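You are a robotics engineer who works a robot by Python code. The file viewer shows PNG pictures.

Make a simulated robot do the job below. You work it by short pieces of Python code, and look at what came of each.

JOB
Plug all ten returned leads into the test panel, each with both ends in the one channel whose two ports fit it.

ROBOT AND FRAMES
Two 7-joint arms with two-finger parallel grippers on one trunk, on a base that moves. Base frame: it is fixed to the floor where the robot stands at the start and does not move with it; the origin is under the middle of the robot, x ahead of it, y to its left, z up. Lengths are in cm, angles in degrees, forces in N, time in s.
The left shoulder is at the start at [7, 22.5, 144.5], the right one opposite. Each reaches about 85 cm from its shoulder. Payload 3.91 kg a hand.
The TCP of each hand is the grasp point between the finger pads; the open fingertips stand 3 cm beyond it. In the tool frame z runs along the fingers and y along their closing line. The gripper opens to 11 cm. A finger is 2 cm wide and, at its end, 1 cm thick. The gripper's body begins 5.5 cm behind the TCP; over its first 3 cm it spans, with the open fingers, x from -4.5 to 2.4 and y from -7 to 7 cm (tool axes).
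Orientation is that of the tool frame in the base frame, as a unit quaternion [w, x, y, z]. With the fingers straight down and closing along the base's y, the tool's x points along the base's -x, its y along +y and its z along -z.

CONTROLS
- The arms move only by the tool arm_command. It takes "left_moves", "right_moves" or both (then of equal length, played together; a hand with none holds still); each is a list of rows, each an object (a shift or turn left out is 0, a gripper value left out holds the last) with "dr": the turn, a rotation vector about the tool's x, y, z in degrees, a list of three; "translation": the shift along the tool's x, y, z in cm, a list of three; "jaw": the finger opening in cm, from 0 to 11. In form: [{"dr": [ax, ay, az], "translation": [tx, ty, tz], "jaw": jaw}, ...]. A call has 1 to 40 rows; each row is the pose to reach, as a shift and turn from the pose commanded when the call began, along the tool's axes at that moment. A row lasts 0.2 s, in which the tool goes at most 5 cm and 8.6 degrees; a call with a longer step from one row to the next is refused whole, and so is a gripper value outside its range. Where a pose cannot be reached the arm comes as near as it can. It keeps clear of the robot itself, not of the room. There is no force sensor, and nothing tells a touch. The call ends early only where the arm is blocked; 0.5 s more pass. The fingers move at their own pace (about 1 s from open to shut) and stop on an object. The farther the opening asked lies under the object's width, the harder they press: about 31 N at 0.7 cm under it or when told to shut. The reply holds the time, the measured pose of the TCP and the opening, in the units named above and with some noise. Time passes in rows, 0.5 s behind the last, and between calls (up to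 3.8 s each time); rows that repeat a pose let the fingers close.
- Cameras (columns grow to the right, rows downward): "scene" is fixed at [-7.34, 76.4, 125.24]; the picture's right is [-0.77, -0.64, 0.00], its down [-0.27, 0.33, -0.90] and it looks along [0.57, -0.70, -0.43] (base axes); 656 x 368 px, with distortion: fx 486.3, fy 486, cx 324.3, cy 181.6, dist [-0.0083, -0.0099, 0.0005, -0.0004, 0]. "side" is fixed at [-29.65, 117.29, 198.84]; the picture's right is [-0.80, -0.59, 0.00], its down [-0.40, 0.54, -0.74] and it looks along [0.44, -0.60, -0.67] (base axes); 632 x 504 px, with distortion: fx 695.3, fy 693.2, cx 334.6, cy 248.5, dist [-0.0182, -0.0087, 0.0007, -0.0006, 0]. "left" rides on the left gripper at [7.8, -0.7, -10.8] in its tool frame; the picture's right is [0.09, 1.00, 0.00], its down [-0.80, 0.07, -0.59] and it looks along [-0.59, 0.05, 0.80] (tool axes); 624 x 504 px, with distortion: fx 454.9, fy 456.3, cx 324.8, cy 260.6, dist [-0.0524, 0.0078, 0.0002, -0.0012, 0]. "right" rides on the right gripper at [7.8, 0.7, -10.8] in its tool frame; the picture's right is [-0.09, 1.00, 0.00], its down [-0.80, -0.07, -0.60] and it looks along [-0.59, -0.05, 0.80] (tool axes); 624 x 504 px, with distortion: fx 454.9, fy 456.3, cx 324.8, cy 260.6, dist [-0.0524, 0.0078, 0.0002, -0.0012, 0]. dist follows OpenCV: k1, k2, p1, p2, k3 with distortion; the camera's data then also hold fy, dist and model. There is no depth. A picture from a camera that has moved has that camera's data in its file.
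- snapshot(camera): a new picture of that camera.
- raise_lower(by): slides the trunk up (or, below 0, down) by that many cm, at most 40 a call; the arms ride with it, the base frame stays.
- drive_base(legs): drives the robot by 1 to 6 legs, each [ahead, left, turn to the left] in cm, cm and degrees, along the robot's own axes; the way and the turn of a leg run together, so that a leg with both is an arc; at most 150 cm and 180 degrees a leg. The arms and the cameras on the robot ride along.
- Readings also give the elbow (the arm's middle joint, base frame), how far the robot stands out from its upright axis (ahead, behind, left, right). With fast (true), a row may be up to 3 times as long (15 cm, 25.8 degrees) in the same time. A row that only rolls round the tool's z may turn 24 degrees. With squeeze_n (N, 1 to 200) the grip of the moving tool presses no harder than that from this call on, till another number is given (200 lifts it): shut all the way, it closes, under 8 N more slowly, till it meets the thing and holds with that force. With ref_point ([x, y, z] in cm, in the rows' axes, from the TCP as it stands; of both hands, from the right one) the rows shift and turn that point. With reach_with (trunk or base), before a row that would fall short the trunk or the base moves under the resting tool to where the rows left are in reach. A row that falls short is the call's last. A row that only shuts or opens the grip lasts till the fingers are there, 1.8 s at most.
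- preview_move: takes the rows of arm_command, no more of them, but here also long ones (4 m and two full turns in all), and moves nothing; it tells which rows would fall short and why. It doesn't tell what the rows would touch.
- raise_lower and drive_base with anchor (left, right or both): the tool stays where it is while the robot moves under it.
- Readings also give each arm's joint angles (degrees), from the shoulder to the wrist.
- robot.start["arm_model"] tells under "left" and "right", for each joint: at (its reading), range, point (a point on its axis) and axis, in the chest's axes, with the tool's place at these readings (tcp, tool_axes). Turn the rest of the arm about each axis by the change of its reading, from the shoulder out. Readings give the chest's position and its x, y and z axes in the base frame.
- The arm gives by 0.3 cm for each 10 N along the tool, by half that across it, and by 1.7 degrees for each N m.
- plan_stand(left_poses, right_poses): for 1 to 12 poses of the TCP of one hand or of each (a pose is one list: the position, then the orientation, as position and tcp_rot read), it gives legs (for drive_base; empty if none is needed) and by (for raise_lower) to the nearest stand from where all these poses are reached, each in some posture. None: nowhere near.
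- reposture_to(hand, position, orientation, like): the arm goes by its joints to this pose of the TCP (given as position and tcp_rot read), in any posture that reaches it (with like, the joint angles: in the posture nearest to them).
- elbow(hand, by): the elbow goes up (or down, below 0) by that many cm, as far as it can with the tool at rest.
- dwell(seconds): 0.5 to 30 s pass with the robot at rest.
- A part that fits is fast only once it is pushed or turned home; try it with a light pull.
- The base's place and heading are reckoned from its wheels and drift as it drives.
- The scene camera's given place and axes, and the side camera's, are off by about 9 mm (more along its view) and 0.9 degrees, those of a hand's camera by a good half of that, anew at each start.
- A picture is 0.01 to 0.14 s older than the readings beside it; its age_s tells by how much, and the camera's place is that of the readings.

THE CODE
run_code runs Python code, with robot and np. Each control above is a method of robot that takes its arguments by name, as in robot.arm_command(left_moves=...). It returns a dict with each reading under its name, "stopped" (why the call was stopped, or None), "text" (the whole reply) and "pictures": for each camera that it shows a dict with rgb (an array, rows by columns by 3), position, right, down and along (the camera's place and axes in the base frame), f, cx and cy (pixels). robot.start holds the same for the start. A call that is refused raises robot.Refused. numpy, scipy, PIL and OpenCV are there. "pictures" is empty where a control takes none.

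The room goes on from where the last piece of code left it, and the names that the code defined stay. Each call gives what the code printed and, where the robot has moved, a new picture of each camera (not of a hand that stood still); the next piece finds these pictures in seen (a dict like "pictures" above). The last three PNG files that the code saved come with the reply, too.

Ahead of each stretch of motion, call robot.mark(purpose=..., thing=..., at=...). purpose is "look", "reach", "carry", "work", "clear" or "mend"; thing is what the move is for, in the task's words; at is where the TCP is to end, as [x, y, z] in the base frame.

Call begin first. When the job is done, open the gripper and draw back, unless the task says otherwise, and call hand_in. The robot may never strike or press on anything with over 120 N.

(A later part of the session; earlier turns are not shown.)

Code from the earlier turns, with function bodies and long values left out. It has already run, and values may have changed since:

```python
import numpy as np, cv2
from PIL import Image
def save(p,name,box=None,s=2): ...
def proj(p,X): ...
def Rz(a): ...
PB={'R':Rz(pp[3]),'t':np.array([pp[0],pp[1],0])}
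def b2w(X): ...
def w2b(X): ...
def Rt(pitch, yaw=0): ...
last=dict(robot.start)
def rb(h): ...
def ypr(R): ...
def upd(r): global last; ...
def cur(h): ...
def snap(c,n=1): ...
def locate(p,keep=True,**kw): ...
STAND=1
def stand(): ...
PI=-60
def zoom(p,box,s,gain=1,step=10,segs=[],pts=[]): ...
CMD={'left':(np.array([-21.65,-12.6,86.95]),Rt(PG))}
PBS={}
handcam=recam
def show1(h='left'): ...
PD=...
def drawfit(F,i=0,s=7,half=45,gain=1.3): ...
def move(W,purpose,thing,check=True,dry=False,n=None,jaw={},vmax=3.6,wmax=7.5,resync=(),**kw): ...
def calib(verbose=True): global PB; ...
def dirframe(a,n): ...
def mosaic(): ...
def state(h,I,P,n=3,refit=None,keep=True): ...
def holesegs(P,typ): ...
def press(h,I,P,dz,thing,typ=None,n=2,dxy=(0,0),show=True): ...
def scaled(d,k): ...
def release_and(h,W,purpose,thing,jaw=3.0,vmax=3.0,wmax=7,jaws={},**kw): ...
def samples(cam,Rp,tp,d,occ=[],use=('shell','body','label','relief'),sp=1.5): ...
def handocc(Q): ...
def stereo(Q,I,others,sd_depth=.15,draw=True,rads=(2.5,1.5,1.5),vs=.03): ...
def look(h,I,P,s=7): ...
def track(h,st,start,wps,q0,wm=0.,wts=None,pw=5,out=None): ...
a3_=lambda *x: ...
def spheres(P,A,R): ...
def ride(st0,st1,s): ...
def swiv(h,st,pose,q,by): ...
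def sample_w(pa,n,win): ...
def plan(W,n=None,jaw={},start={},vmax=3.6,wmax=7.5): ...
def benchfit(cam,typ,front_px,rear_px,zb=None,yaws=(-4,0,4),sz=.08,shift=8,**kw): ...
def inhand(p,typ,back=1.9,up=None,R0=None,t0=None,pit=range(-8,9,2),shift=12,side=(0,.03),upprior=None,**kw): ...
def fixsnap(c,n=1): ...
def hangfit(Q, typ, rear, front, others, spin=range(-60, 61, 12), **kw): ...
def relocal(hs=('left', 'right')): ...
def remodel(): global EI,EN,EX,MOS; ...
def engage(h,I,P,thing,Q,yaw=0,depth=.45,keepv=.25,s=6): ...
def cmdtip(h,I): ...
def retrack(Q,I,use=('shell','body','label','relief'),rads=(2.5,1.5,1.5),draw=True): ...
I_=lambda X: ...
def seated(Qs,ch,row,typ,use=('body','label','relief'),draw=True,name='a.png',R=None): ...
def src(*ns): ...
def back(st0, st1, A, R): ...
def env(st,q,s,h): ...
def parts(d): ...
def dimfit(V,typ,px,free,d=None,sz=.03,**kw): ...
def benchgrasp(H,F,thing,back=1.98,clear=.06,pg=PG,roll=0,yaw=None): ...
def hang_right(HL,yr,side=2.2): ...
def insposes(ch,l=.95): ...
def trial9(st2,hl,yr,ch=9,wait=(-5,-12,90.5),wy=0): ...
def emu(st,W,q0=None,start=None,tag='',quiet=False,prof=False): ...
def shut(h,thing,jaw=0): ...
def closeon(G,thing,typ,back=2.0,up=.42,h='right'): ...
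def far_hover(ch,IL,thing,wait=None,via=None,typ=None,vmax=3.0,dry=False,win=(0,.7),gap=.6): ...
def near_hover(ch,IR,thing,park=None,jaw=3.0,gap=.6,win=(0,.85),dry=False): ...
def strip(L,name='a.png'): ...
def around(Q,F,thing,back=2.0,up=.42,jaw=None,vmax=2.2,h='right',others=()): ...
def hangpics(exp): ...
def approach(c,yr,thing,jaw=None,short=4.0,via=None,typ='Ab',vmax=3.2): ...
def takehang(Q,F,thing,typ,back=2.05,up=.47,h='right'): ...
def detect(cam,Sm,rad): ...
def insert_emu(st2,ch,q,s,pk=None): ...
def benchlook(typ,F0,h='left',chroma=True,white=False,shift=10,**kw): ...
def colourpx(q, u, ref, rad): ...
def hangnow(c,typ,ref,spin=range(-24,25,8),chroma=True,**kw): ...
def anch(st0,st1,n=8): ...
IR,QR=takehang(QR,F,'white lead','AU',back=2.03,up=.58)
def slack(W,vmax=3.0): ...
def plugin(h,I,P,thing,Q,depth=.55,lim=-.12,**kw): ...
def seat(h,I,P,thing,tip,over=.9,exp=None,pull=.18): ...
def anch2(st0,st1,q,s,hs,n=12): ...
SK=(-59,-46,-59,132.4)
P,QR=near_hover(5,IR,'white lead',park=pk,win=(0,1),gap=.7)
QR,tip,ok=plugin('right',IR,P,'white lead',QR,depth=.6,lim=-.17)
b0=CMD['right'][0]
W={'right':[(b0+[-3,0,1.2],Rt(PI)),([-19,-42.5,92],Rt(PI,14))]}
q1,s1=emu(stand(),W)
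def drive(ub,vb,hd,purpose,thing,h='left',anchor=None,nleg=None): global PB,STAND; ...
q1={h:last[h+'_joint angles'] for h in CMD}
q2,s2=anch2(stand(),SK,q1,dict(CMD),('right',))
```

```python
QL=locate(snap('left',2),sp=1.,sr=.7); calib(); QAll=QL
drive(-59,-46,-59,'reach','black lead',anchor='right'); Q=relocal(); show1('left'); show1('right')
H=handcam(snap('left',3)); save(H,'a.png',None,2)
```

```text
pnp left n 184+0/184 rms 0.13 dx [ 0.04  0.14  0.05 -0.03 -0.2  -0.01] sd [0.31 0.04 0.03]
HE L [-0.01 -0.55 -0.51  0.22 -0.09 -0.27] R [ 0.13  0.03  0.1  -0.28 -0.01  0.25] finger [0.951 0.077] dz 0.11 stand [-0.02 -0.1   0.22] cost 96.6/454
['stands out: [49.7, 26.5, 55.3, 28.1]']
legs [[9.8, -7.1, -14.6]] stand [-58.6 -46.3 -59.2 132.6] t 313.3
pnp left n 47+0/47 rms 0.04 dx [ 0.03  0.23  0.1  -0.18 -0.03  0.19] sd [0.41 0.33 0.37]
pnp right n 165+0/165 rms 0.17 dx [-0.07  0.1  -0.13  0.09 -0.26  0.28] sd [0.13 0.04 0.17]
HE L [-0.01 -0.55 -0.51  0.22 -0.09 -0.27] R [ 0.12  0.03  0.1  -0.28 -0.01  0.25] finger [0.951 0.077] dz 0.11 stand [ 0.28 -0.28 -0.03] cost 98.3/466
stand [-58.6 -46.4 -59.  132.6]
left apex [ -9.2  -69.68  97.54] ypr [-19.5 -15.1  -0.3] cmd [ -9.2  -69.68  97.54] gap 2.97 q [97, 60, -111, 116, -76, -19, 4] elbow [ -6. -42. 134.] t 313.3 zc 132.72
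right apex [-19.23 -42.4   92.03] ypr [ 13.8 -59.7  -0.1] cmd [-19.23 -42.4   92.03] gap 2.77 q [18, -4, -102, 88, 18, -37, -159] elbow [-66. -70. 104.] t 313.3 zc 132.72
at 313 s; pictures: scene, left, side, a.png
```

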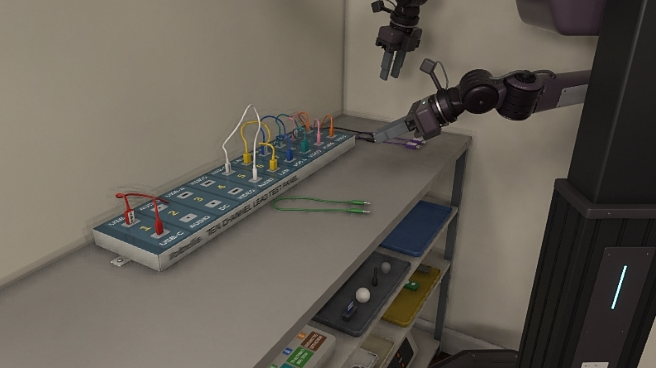

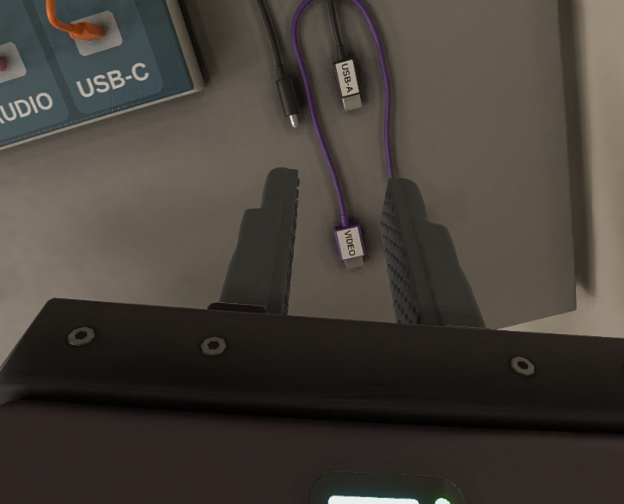

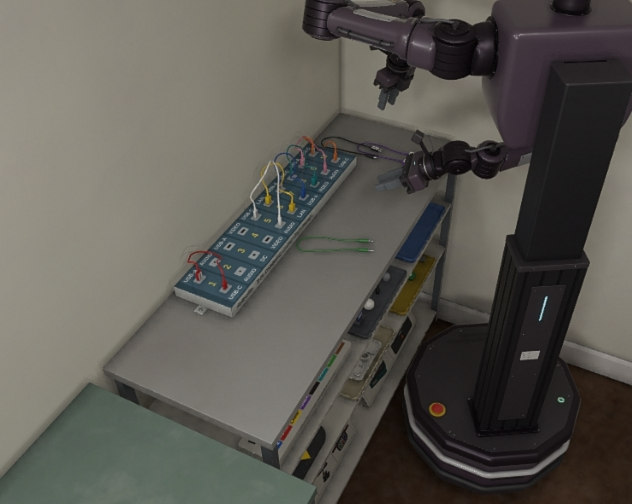

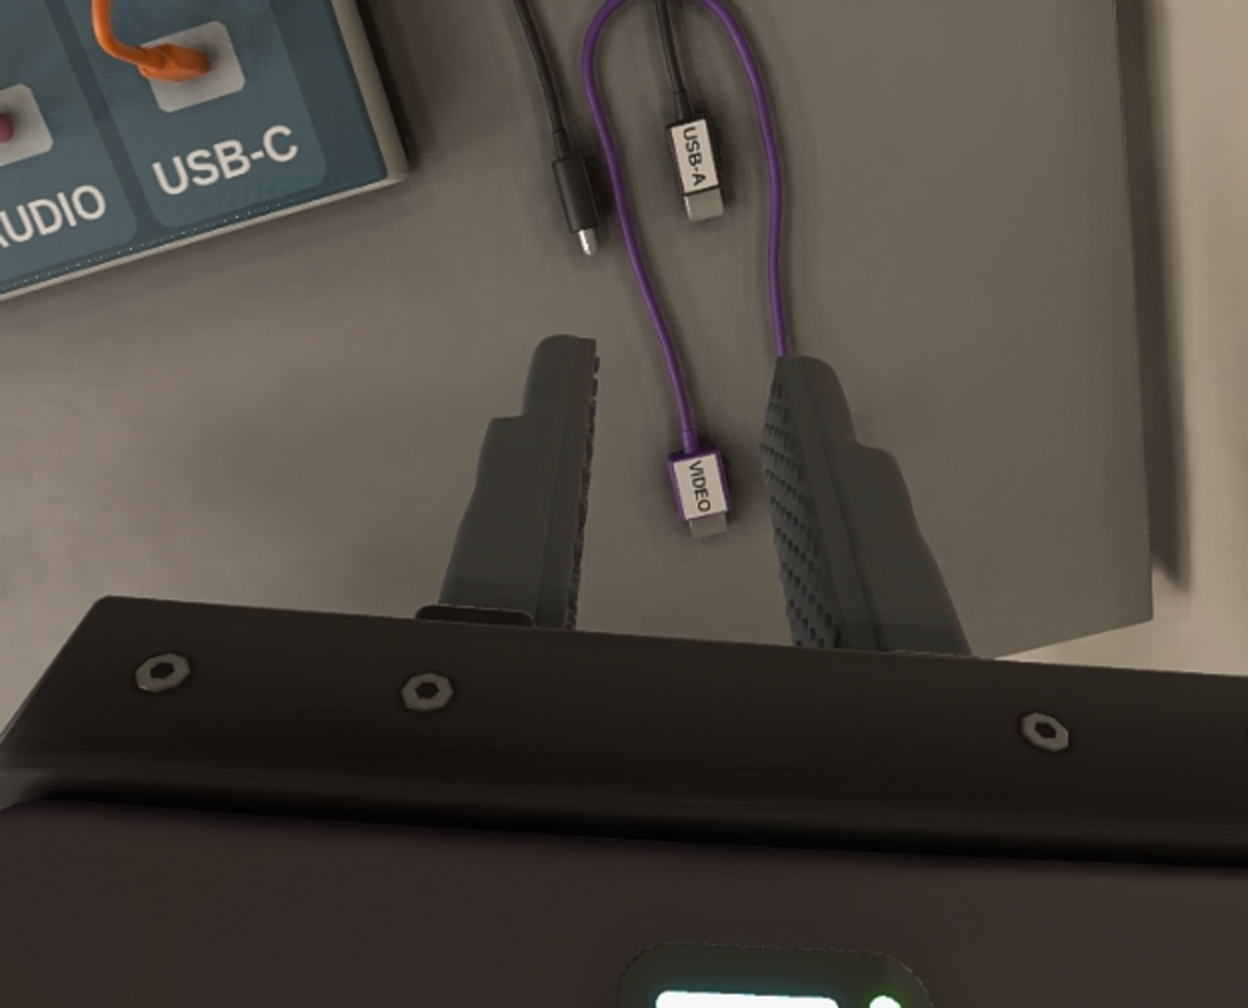

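```python
Fk=benchfit(H,'A',(350.5,95),(344.5,60),sz=.08,use=('label','shell')); Fv=benchfit(H,'V',(352,258),(348,226),sz=.05); HK=H
gb=Fk['t']-Fk['R'][:,0]*2.02; gb[2]=79.92
W={'left':[([-7,-71,90],Rt(10,-6)),(gb+[.2,0,3.3],Rt(30,2))]}; emu(stand(),W); move(W,'reach','black lead',vmax=2.8,jaw={'left':2.4})
H,F=benchlook('A',Fk,chroma=False,use=('label','shell'))
```

```text
fit n 75 chi 0.50 dx [ 0.02  0.04 -0.02 -0.06  0.46 -1.67] sd [0.01 0.01 0.07 0.91 0.96 0.36] {}
plug front [ -7.46 -71.66  80.26] bench 79.84 ypr [-0.8 -0.5  0.1]
fit n 121 chi 0.48 dx [-0.03  0.05  0.02 -0.01  0.37  0.65] sd [0.02 0.01 0.05 0.85 0.63 0.36] {}
plug front [-18.89 -69.14  80.4 ] bench 79.88 ypr [-1.8 -0.4  0. ]
 | l err 0.0 m 10 v>-78.7 u<11.4 q[74, 36, -117, 42, -65, 45, -20] elb[-10, -53, 125] | apart 15.4 at 1.00
left apex [ -5.17 -72.    83.45] ypr [ 2.1 30.   0.2] cmd [ -5.24 -71.69  83.22] gap 2.41 q [74, 38, -113, 44, -68, 42, -21] elbow [ -9. -52. 125.] t 315.9 zc 132.66
fit n 94 chi 0.36 dx [-0.04  0.01 -0.02 -0.16  3.11  0.26] sd [0.05 0.01 0.04 0.52 0.23 0.24] {}
plug front [ -7.46 -71.76  80.25] bench 79.84 ypr [-0.6 -3.1  0.2]
at 316 s; pictures: scene, left, side, a.png
```

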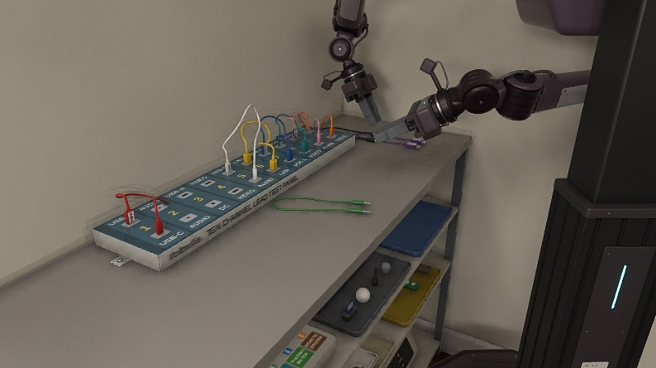

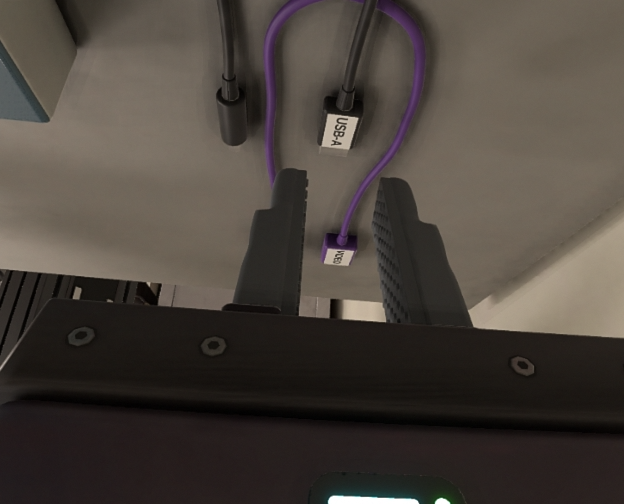

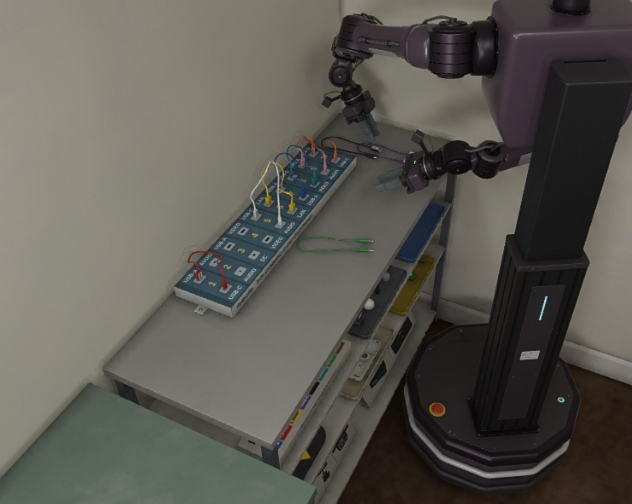

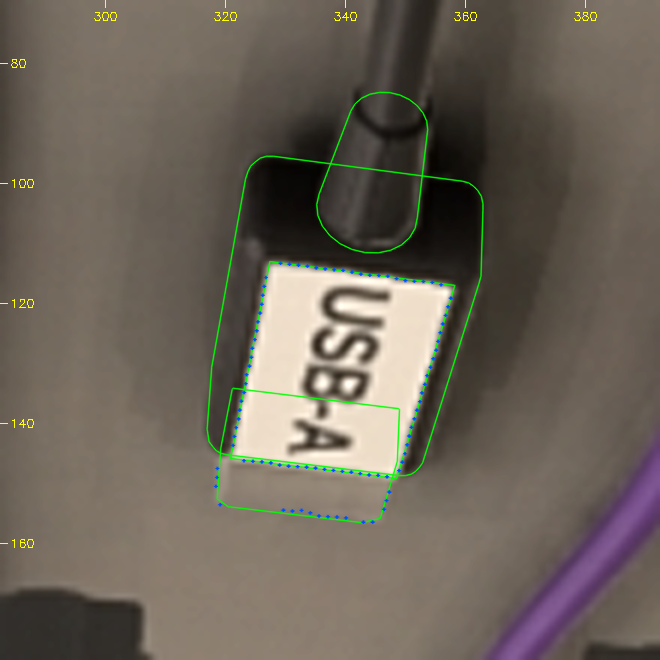

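```python
benchgrasp(H,F,'black lead',back=2.05,clear=.08,pg=27)
pL=snap('left',3); IL=inhand(pL,'A',back=2.05,upprior=(.40,.06),use=('label','shell')); Image.fromarray(drawfit(IL,0,6,45,1.6)).save('a.png')
```

```text
left apex [ -5.65 -71.81  80.  ] ypr [-0.7 27.2 -0. ] cmd [ -5.41 -71.78  79.92] gap 1.43 q [70, 34, -115, 40, -64, 40, -22] elbow [-11. -53. 123.] t 317.8 zc 132.67
fit n 78 chi 0.31 dx [-0.02  0.01  0.   -0.21  0.19  0.36] sd [0.06 0.01 0.03 0.46 0.2  0.28] {}
in hand: front/side/up [2.066 0.019 0.414] rot [-0.21  0.19  0.36] tip [3.016 0.025 0.411] coarse 0.125 (0, 0, 0)
at 318 s; pictures: scene, left, side, a.png
```

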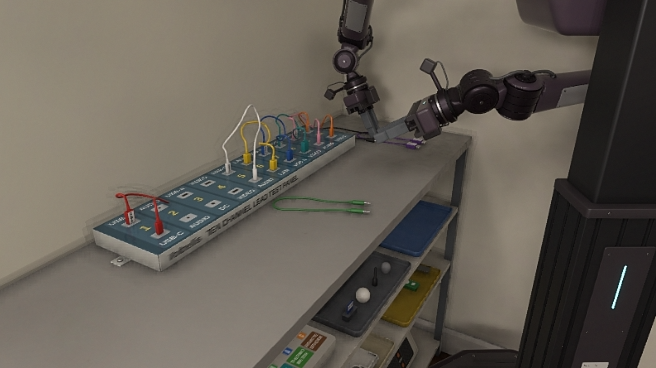

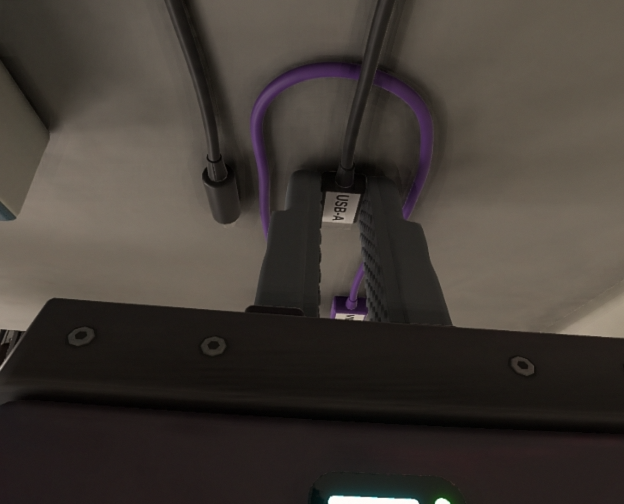

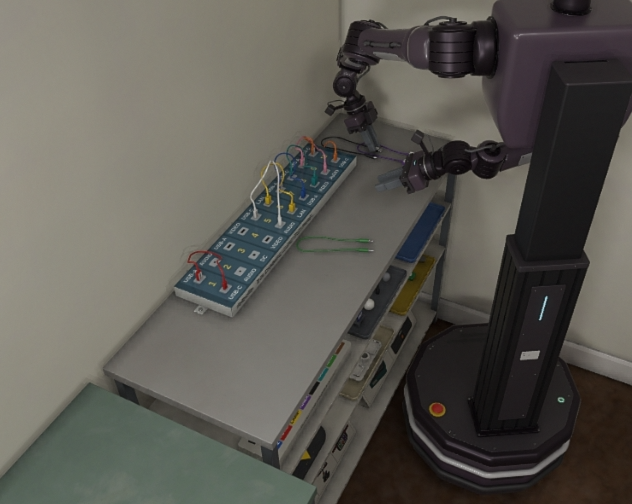

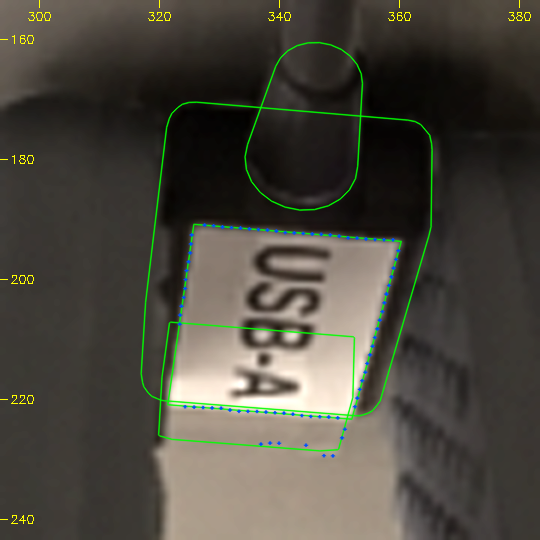

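```python
SC=(-59,-5,-21,132.6); a=CMD['left'][0]; st=stand()
WL={'left':[(a+[-.5,0,5],Rt(25,-1)),([-9,-71.5,100],Rt(3,-10)),([-12.5,-72.5,110.5],Rt(-18,-25)),([-19,-76.3,116.5],Rt(-38,-42))]}
q,s=emu(st,WL,tag='lift'); move(WL,'carry','black lead',dry=True,vmax=2.2,wmax=5.5)
q,s=anch2(st,SC,q,s,('right',)); print(s['left'][0],ypr(s['left'][1]))
hv,G=hang_right(s['left'],20); q,s=emu(SC,{'right':[hv,G]},q,s,'take'); q,s=insert_emu(SC,3,q,s)
for gg,y in (([-19.6,-32.4,79.9],21),([-21,-28.9,79.9],17)):
    q1,s1=emu(SC,{'left':[(np.array(gg)+[.5,0,3.3],Rt(30,y)),(gg,Rt(30,y))],'right':[([-8,-25,91],Rt(PI,0)),([-18,-47,92],Rt(PI,-10))]},q,s,'green')
HL=(np.array([-14,-19,116.5]),Rt(-27,18)); q1,s1=emu(SC,{'left':[([-20,-28,100],Rt(8,17)),HL]},q1,s1,'lift'); hv,G=hang_right(HL,10,0); q1,s1=emu(SC,{'right':[hv,G]},q1,s1,'take'); q1,s1=insert_emu(SC,2,q1,s1)
```

```text
lift | l err 0.2 m  0 v>-79.2 u<10.6 q[137, 37, -120, 136, -78, -10, 21] elb[-12, -47, 150] | apart 14.3 at 0.00
rows 21 every row is in reach
  drive L v>-72.8 u<-5.6 | R err 0.0 m 19 v>-76.9 q[31, 73, -79, 108, 10, -4, -119] | apart 13.0
[ -9.451  -4.236 116.545] [ -4.027 -38.     -0.   ]
take | r err 0.0 m 28 v>-63.7 u<-4.2 q[34, 6, -86, 78, 15, -34, -136] elb[-46, -36, 108] | apart 10.0 at 0.95
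  far 3 | l err 0.0 m  5 v>-19.9 u<7.6 q[78, 4, -142, 66, -40, -52, 4] elb[-17, 4, 125] | r err 0.0 m 30 v>-54.1 u<-4.4 q[33, 32, -77, 93, 17, -37, -127] elb[-52, -47, 111] | apart 2.9 at 0.35
  near | l err 0.0 m  2 v>-18.1 u<7.2 q[104, 53, -127, 120, -61, -19, -10] elb[-19, 28, 136] | r err 0.0 m 26 v>-53.8 u<0.4 q[35, 3, -84, 62, 25, -35, -129] elb[-45, -34, 108] | apart 3.5 at 0.00
green | l err 0.0 m  0 v>-37.2 u<-0.6 q[66, -23, -139, 18, -43, 56, 19] elb[-27, -7, 120] | r err 0.0 m 27 v>-63.0 u<0.1 q[27, 68, -78, 109, 22, -27, -114] elb[-65, -56, 121] | apart 0.3 at 0.35
green | l err 0.0 m 10 v>-33.9 u<-1.6 q[69, -13, -122, 32, -57, 40, 3] elb[-23, -4, 121] | r err 0.0 m 27 v>-63.0 u<0.1 q[27, 68, -78, 109, 22, -27, -114] elb[-65, -56, 121] | apart 1.0 at 0.45
lift | l err 0.0 m  2 v>-34.1 u<-4.5 q[132, 0, -113, 102, -80, 18, 42] elb[-24, 4, 152] | apart 7.7 at 0.20
take | r err 0.0 m 28 v>-62.9 u<-9.6 q[31, 30, -85, 97, 22, -35, -135] elb[-53, -46, 110] | apart 10.7 at 1.00
  far 2 | l err 0.1 m  0 v>-27.2 u<7.6 q[82, 13, -146, 77, -33, -56, 1] elb[-16, 9, 127] | r err 0.0 m 38 v>-54.2 u<-5.0 q[33, 24, -81, 90, 24, -42, -132] elb[-50, -44, 109] | apart 3.3 at 1.00
  near | l err 3.1 m  0 v>-11.7 u<7.2 q[100, 70, -122, 123, -63, -23, -24] elb[-24, 35, 134] | r err 0.0 m 15 v>-50.3 u<0.4 q[34, -8, -87, 53, 28, -37, -129] elb[-43, -29, 108] | apart 3.5 at 0.00
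at 318 s; pictures: scene, side
```

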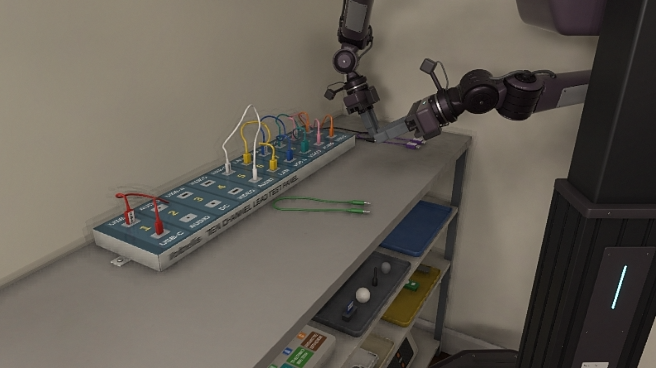

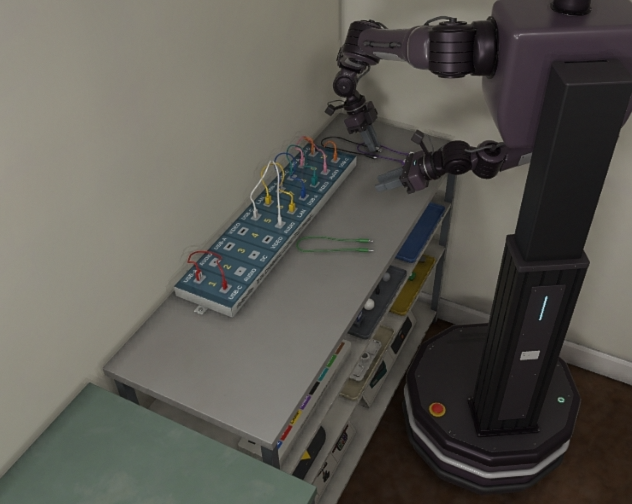

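```python
move(WL,'carry','black lead',vmax=2.2,wmax=5.5)
```

```text
left apex [-19.22 -76.1  116.51] ypr [-41.9 -37.8   0. ] cmd [-19.  -76.3 116.5] gap 1.43 q [141, 34, -123, 138, -75, -8, 23] elbow [-14. -47. 152.] t 322.4 zc 132.58
at 322 s; pictures: scene, left, side
```

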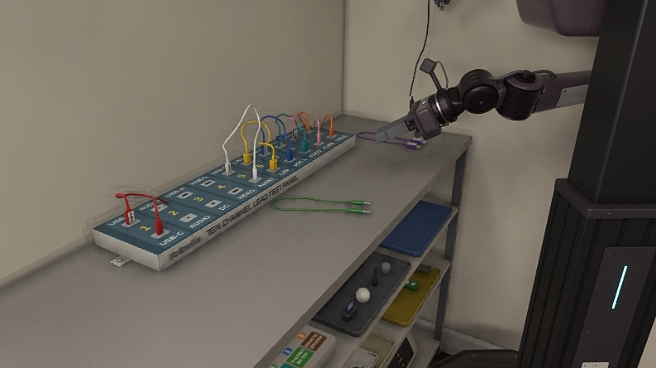

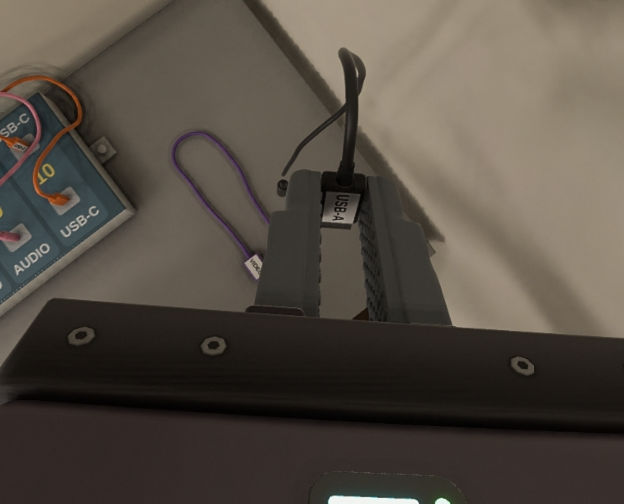

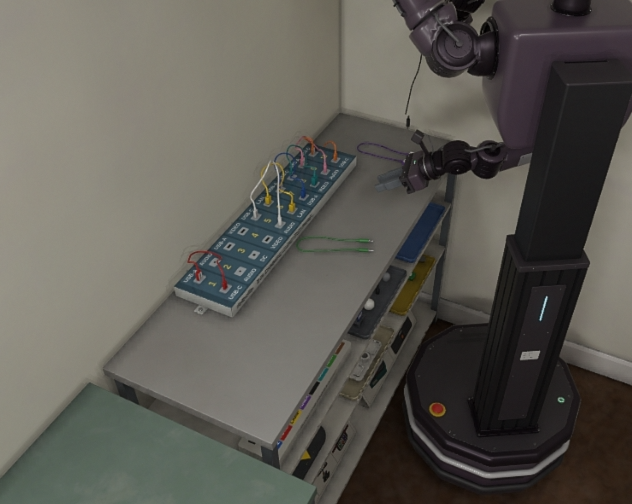

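```python
drive(SC[0],SC[1],SC[2],'carry','black lead',anchor='right'); Q=relocal(); show1('left'); show1('right')
```

```text
['stands out: [52.1, 26.5, 45.6, 57.8]']
legs [[-10.9, 8.3, 12.7], [-8.8, 10.5, 12.7], [-6.3, 12.2, 12.7]] stand [-59.2  -5.2 -21.  132.5] t 332.0
pnp left n 348+0/350 rms 0.16 dx [ 0.42 -0.23 -0.06 -0.07  0.04 -0.2 ] sd [0.11 0.06 0.05]
pnp right n 170+0/170 rms 0.16 dx [ 0.4  -0.21 -0.03  0.04  0.05 -0.16] sd [0.13 0.04 0.16]
HE L [-0.01 -0.55 -0.5   0.21 -0.09 -0.27] R [ 0.12  0.03  0.1  -0.28 -0.01  0.25] finger [0.951 0.076] dz 0.11 stand [-0.23 -0.08  0.13] cost 99.4/478
stand [-58.8  -5.3 -21.1 132.5]
left apex [ -9.44  -4.52 116.56] ypr [ -3.9 -38.1   0. ] cmd [ -9.44  -4.52 116.56] gap 1.43 q [141, 35, -123, 138, -75, -8, 23] elbow [-23.  22. 152.] t 332.0 zc 132.62
right apex [-19.09 -42.38  92.04] ypr [ 13.5 -59.8   0.7] cmd [-19.09 -42.38  92.04] gap 2.77 q [22, 73, -69, 109, 8, -4, -121] elbow [-66. -57. 123.] t 332.0 zc 132.62
at 333 s; pictures: scene, left, side
```

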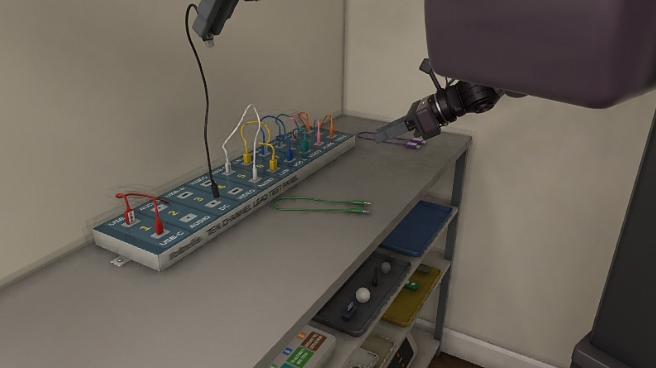

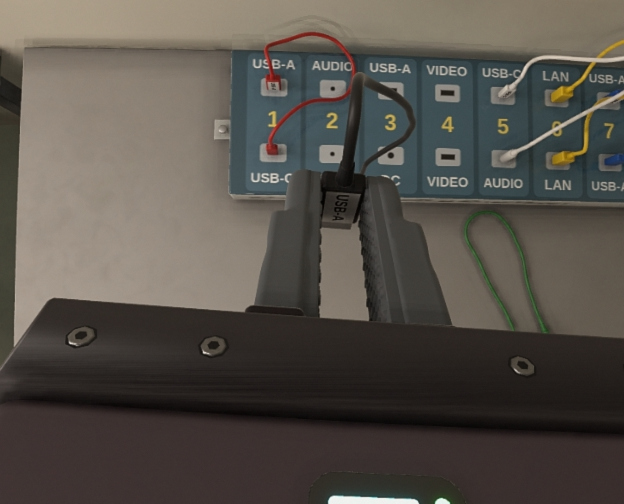

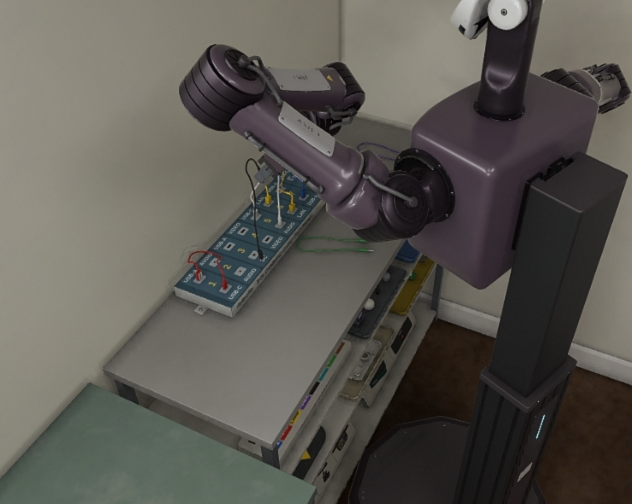

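```python
QTop=Q['left']; c=CMD['left'][0]+Rz(-4)@[4.5,1.0,-28.2]; print(c)
QR,u=approach(c,20,'black lead',short=5.5,typ='DC',via=[([-15.5,-20,91.5],Rt(PI,17))],vmax=3.4,jaw=2.8)
```

```text
[-4.879 -3.836 88.361]
 | r err 0.0 m 28 v>-63.5 u<-8.6 q[27, 16, -82, 92, 17, -37, -144] elb[-50, -39, 106] | apart 11.4 at 1.00
right apex [-9.28 -5.89 90.13] ypr [ 19.8 -59.3  -0.2] cmd [-9.62 -5.56 90.21] gap 2.77 q [25, 16, -80, 93, 17, -36, -146] elbow [-51. -39. 106.] t 340.4 zc 132.75
[[308.5  89.9]
 [314.4 129.5]]
at 340 s; pictures: scene, right, side, a.png
```

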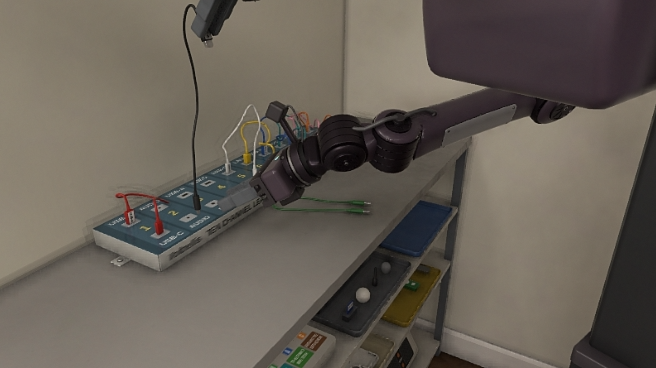

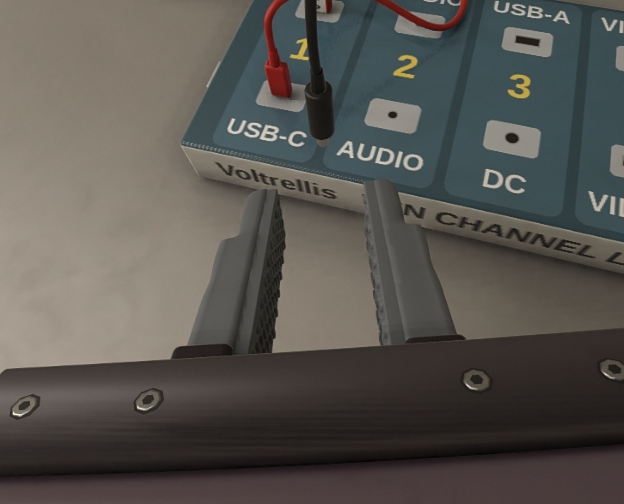

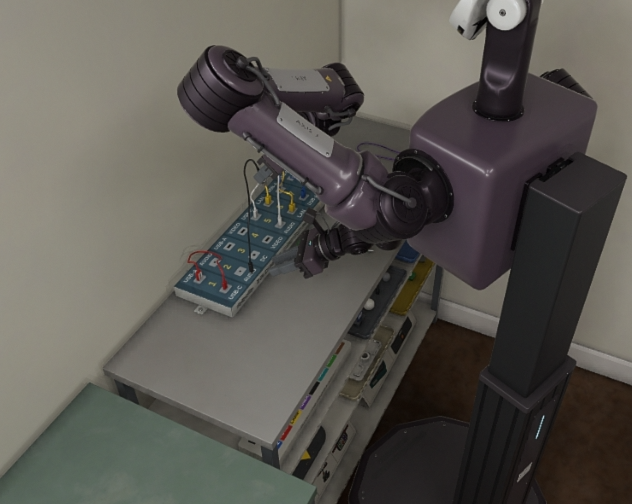

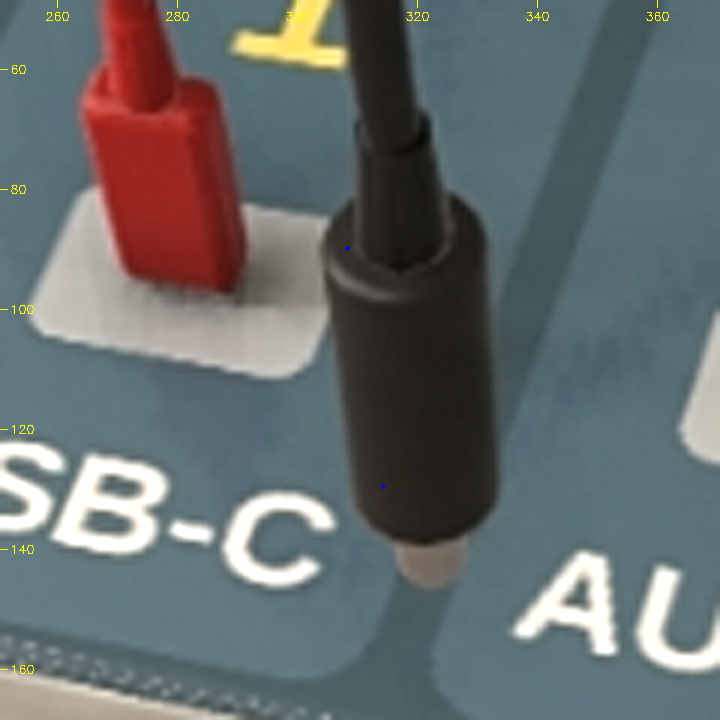

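```python
QR=locate(snap('right',3),verbose=False); S1=fixsnap('scene',3); S2=fixsnap('side',3); L=[]
for q,h,s in((QR,60,4),(S1,24,9),(S2,24,9)):
    u=proj(q,[c])[0]; m=u.astype(int); L.append(zoom(q,(m[0]-h,m[1]-h,m[0]+h,m[1]+h),s,1.7,10 if h<30 else 20,pts=[u]))
strip(L)
```

```text
at 340 s; pictures: a.png
```

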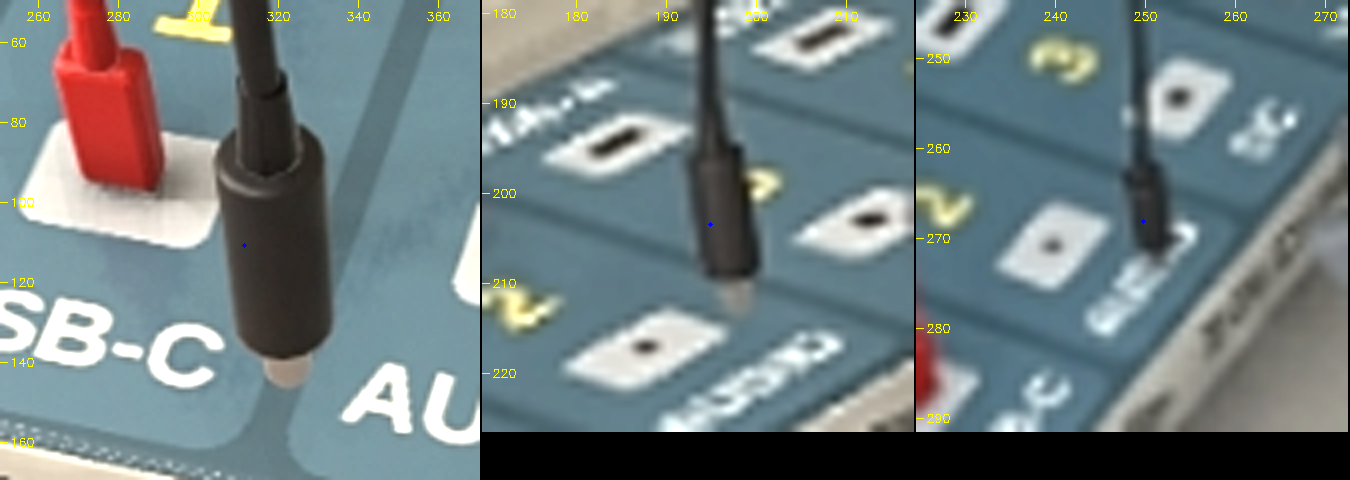

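```python
F=hangfit(QR,'DC',(318,88),(321.5,131),[(S1,(196.5,202)),(S2,(250.5,267))],free=('l','W','L')); print(F['R'].round(3))
```

```text
fit n 163 chi 0.51 dx [-0.03 -0.01 -0.   -1.85 -1.72  0.39] sd [0.09 0.08 0.07 7.01 1.63 0.27] {'l': np.float64(0.899), 'W': np.float64(1.046), 'L': np.float64(2.417)}
tri [-4.87 -4.19 88.46] [array([-0.2,  1.1]), array([-0.1,  0. ]), array([-0. , -0.2])] coarse 0.140 front [-4.91 -4.18 87.25] grip ypr [ 22.3 -58.3   2.6]
[[-0.036  0.415 -0.909]
 [ 0.009 -0.91  -0.415]
 [-0.999 -0.024  0.029]]
at 340 s; pictures: a.png
```

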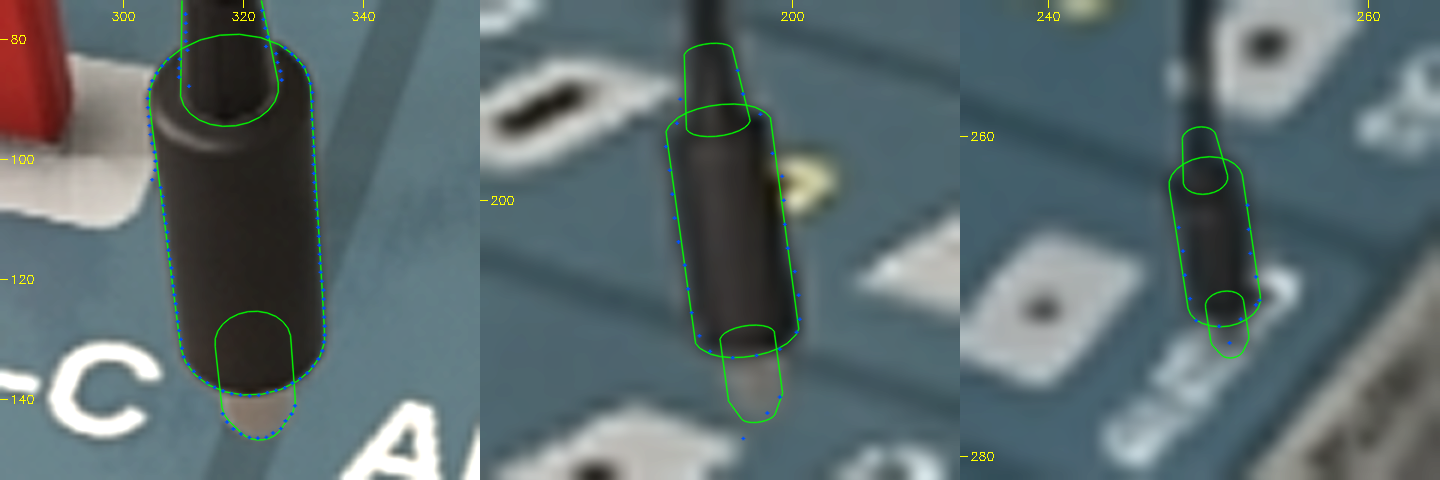

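```python
PD['DC'].update(W=1.046,L=2.41,l=.9); F['R']=dirframe(F['R'][:,0],Rz(20)@[-1,0,0])
IR,QR=takehang(QR,F,'black lead','DC',back=2.12,up=.58)
far_hover(3,IL,'black lead',dry=True,via=[-3,-7,104],win=(0,.6))
```

```text
right apex [-4.49 -3.97 89.32] ypr [ 18.3 -58.    1.9] cmd [-4.29 -4.01 89.35] gap 0.99 q [29, 8, -76, 81, 10, -34, -142] elbow [-48. -36. 107.] t 342.5 zc 132.75
expected [2.08 0.25 0.47] pitch 0.3
fit n 50 chi 0.65 dx [ 0.02 -0.02  0.06 -0.03 -2.86 -0.5 ] sd [0.1  0.01 0.04 0.99 0.63 0.36] {}
in hand: front/side/up [ 2.104 -0.022  0.488] rot [-0.04 -0.86 -0.5 ] tip [ 3.004 -0.03   0.502] coarse 0.127 (0, 2, 0)
 | l err 0.0 m  5 v>-20.1 u<7.3 q[81, 5, -141, 71, -44, -53, 7] elb[-16, 4, 127] | r err 0.0 m 30 v>-52.9 u<-3.7 q[27, 31, -70, 93, 16, -36, -134] elb[-54, -46, 109] | apart 3.4 at 1.00
rows 16 every row is in reach
at 343 s; pictures: scene, right, side, b.png
```

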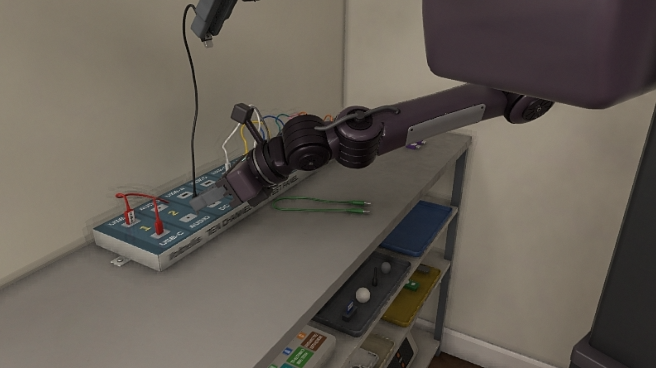

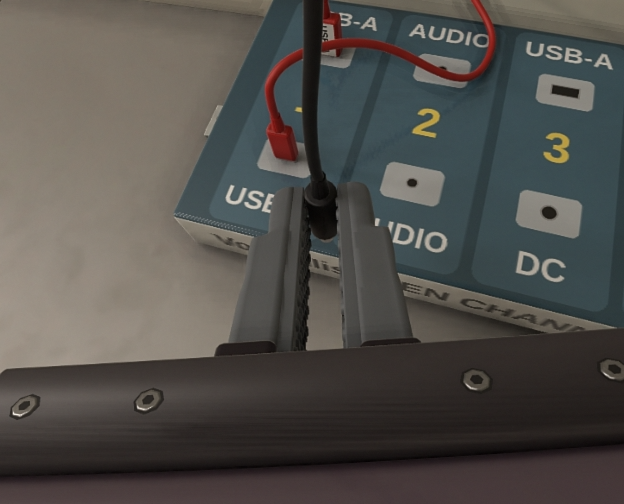

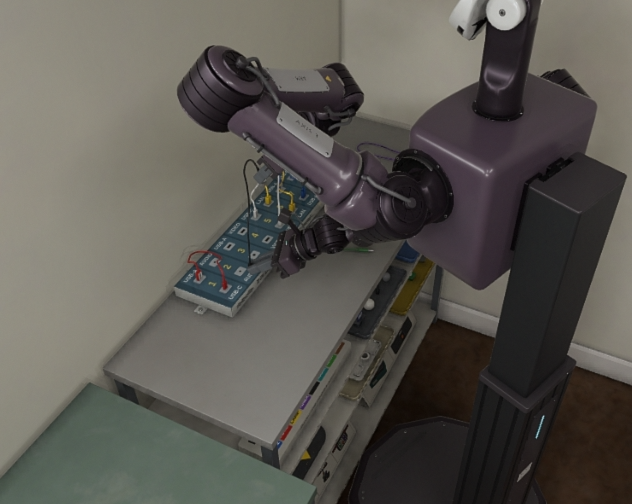

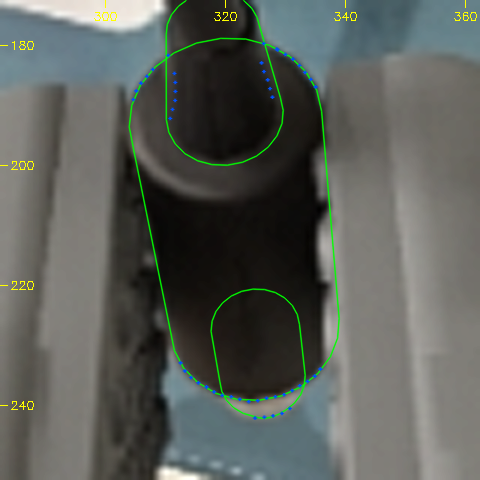

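```python
P,QL=far_hover(3,IL,'black lead',via=[-3,-7.5,104],win=(0,.6),gap=.7,vmax=2.8)
```

```text
| l err 0.0 m  5 v>-20.1 u<7.3 q[81, 5, -142, 71, -44, -53, 7] elb[-16, 4, 127] | r err 0.0 m 30 v>-52.9 u<-3.7 q[27, 31, -70, 93, 16, -36, -134] elb[-54, -46, 109] | apart 3.4 at 1.00
left apex [  7.27 -12.55  86.72] ypr [ -0.8 -59.6   0.6] cmd [  7.27 -12.8   86.91] gap 1.43 q [80, 11, -135, 74, -40, -58, -3] elbow [-16.   7. 126.] t 347.0 zc 132.51
right apex [ -4.95 -26.96  90.5 ] ypr [  0.1 -59.8   0.2] cmd [ -5.  -26.8  90.5] gap 0.98 q [25, 31, -68, 95, 16, -36, -136] elbow [-54. -46. 109.] t 347.0 zc 132.51
pnp left n 87+339/426 rms 0.19 dx [ 0.03  0.02  0.09 -0.01 -0.01  0.02] sd [0.03 0.02 0.02]
tip-port [-0.273  0.292  0.53 ] tilt [ 0.04  0.1  -0.1 ]
at 347 s; pictures: scene, right, left, side, a.png
```

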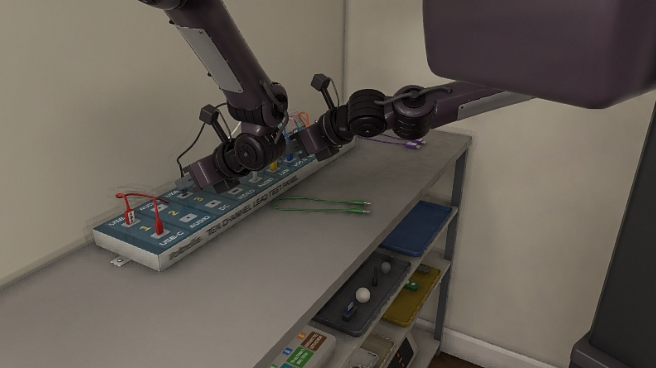

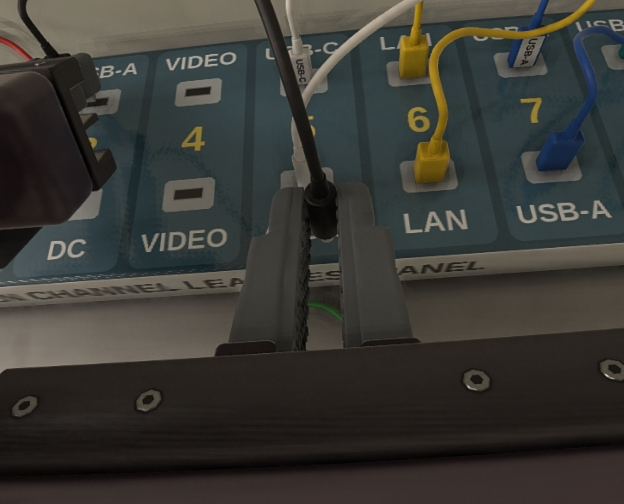

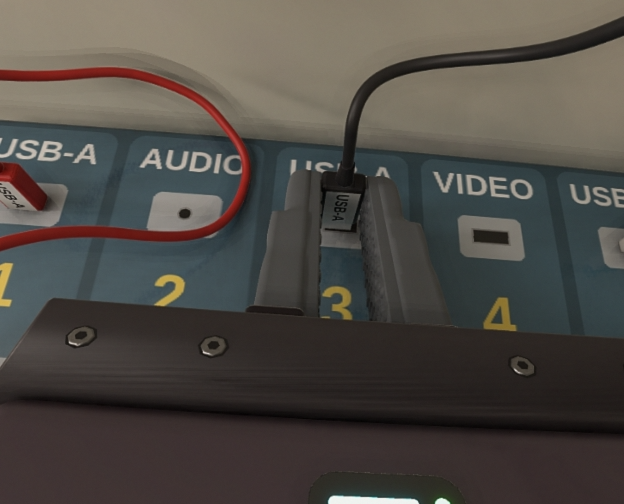

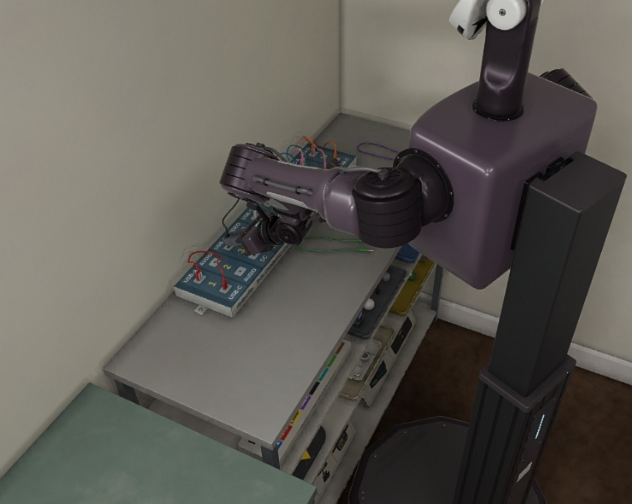

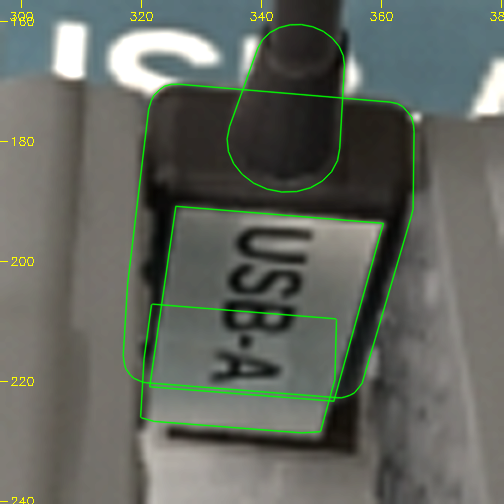

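```python
QRed1=QL
QL,tip,ok=plugin('left',IL,P,'black lead',QL,depth=.55,lim=-.17)
```

```text
pnp left n 80+316/396 rms 0.20 dx [-0.03  0.11 -0.01 -0.03 -0.01  0.05] sd [0.03 0.02 0.02]
tip-port [ 0.047 -0.046 -0.244] tilt [-0.05 -0.29 -0.08]
commanded tip [ 0.    0.02 -0.55] short by [ 0.05 -0.07  0.31] gap 1.43 t 348.6
pnp left n 75+309/384 rms 0.19 dx [ 0.    0.14 -0.07  0.01  0.07  0.06] sd [0.02 0.02 0.02]
tip-port [ 0.054 -0.021 -0.912] tilt [ 0.01 -0.92  0.15]
commanded tip [ 0.    0.05 -1.75] short by [ 0.05 -0.07  0.84] gap 1.43 t 349.6
pnp left n 75+307/382 rms 0.19 dx [ 0.01  0.15 -0.02  0.03 -0.04  0.  ] sd [0.02 0.02 0.02]
tip-port [ 0.04  -0.02  -0.908] tilt [ 0.13  0.35 -0.05]
commanded tip [ 0.04 -0.   -0.73] short by [ 0.   -0.02 -0.18] gap 1.43 t 350.5
HOLDS body front above panel 0.04
at 351 s; pictures: scene, left, side, b.png, a.png
```

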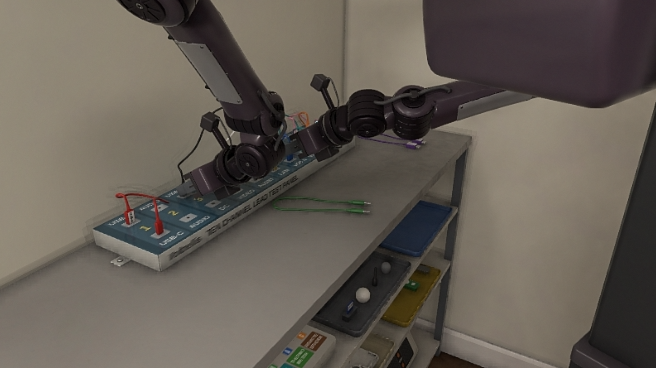

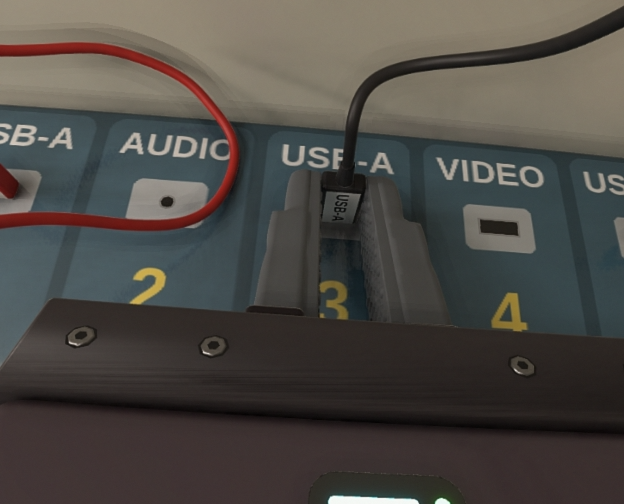

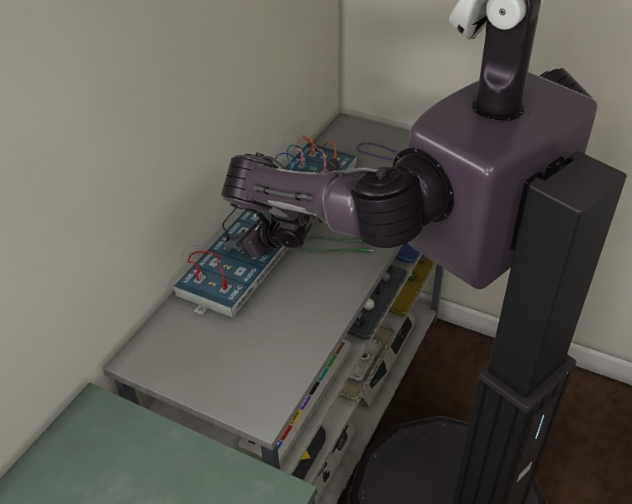

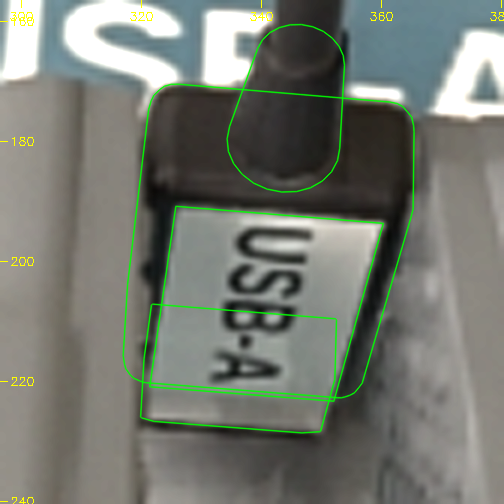

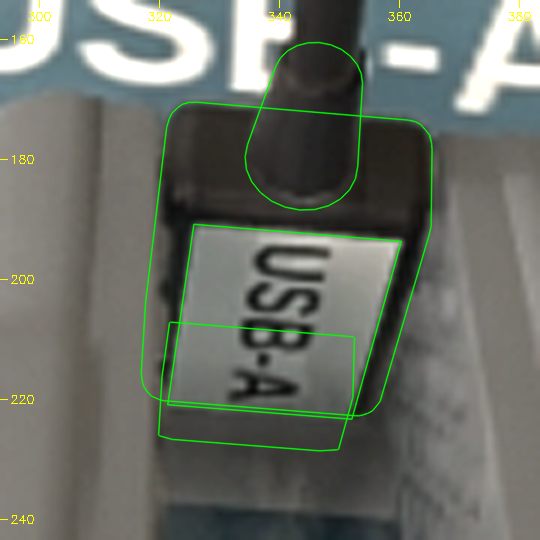

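```python
QRed2=QL; v=-12.8; pk=[([-3.5,-7.5,93],Rt(-48,-5)),([-10,2,96],Rt(-15,0))]
near_hover(3,IR,'black lead',park=pk,win=(0,.7),dry=True)
```

```text
| r err 0.0 m 26 v>-52.2 u<0.2 q[30, 3, -79, 66, 28, -35, -139] elb[-46, -34, 107] | l err 0.0 m 11 v>-18.5 u<7.2 q[89, 58, -107, 122, -73, -24, -7] elb[-19, 30, 132] | apart 2.7 at 0.00
at 351 s; pictures: none, as the robot has not moved
```

```python
P,QR=near_hover(3,IR,'black lead',park=pk,win=(0,.7),gap=.7)
```

```text
| r err 0.0 m 26 v>-52.2 u<0.2 q[30, 3, -78, 67, 28, -35, -139] elb[-46, -34, 107] | l err 0.0 m 11 v>-18.5 u<7.2 q[89, 58, -107, 122, -73, -24, -7] elb[-19, 30, 132] | apart 2.7 at 0.00
right apex [  0.16 -12.93  87.11] ypr [  1.1 -61.1  -0.9] cmd [  0.16 -12.8   86.91] gap 0.98 q [29, 4, -77, 68, 28, -35, -141] elbow [-47. -34. 107.] t 355.8 zc 132.68
left apex [-10.1    1.83  95.85] ypr [ -0.  -15.1  -0.2] cmd [-10.   2.  96.] gap 3.04 q [90, 57, -108, 122, -74, -24, -5] elbow [-19.  30. 132.] t 355.8 zc 132.68
pnp right n 240+665/907 rms 0.17 dx [ 0.03  0.15 -0.03  0.02  0.1  -0.03] sd [0.01 0.01 0.01]
tip-port [-0.197  0.006  0.869] tilt [ 0.1  -0.12  0.24]
at 356 s; pictures: scene, right, left, side, a.png
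```

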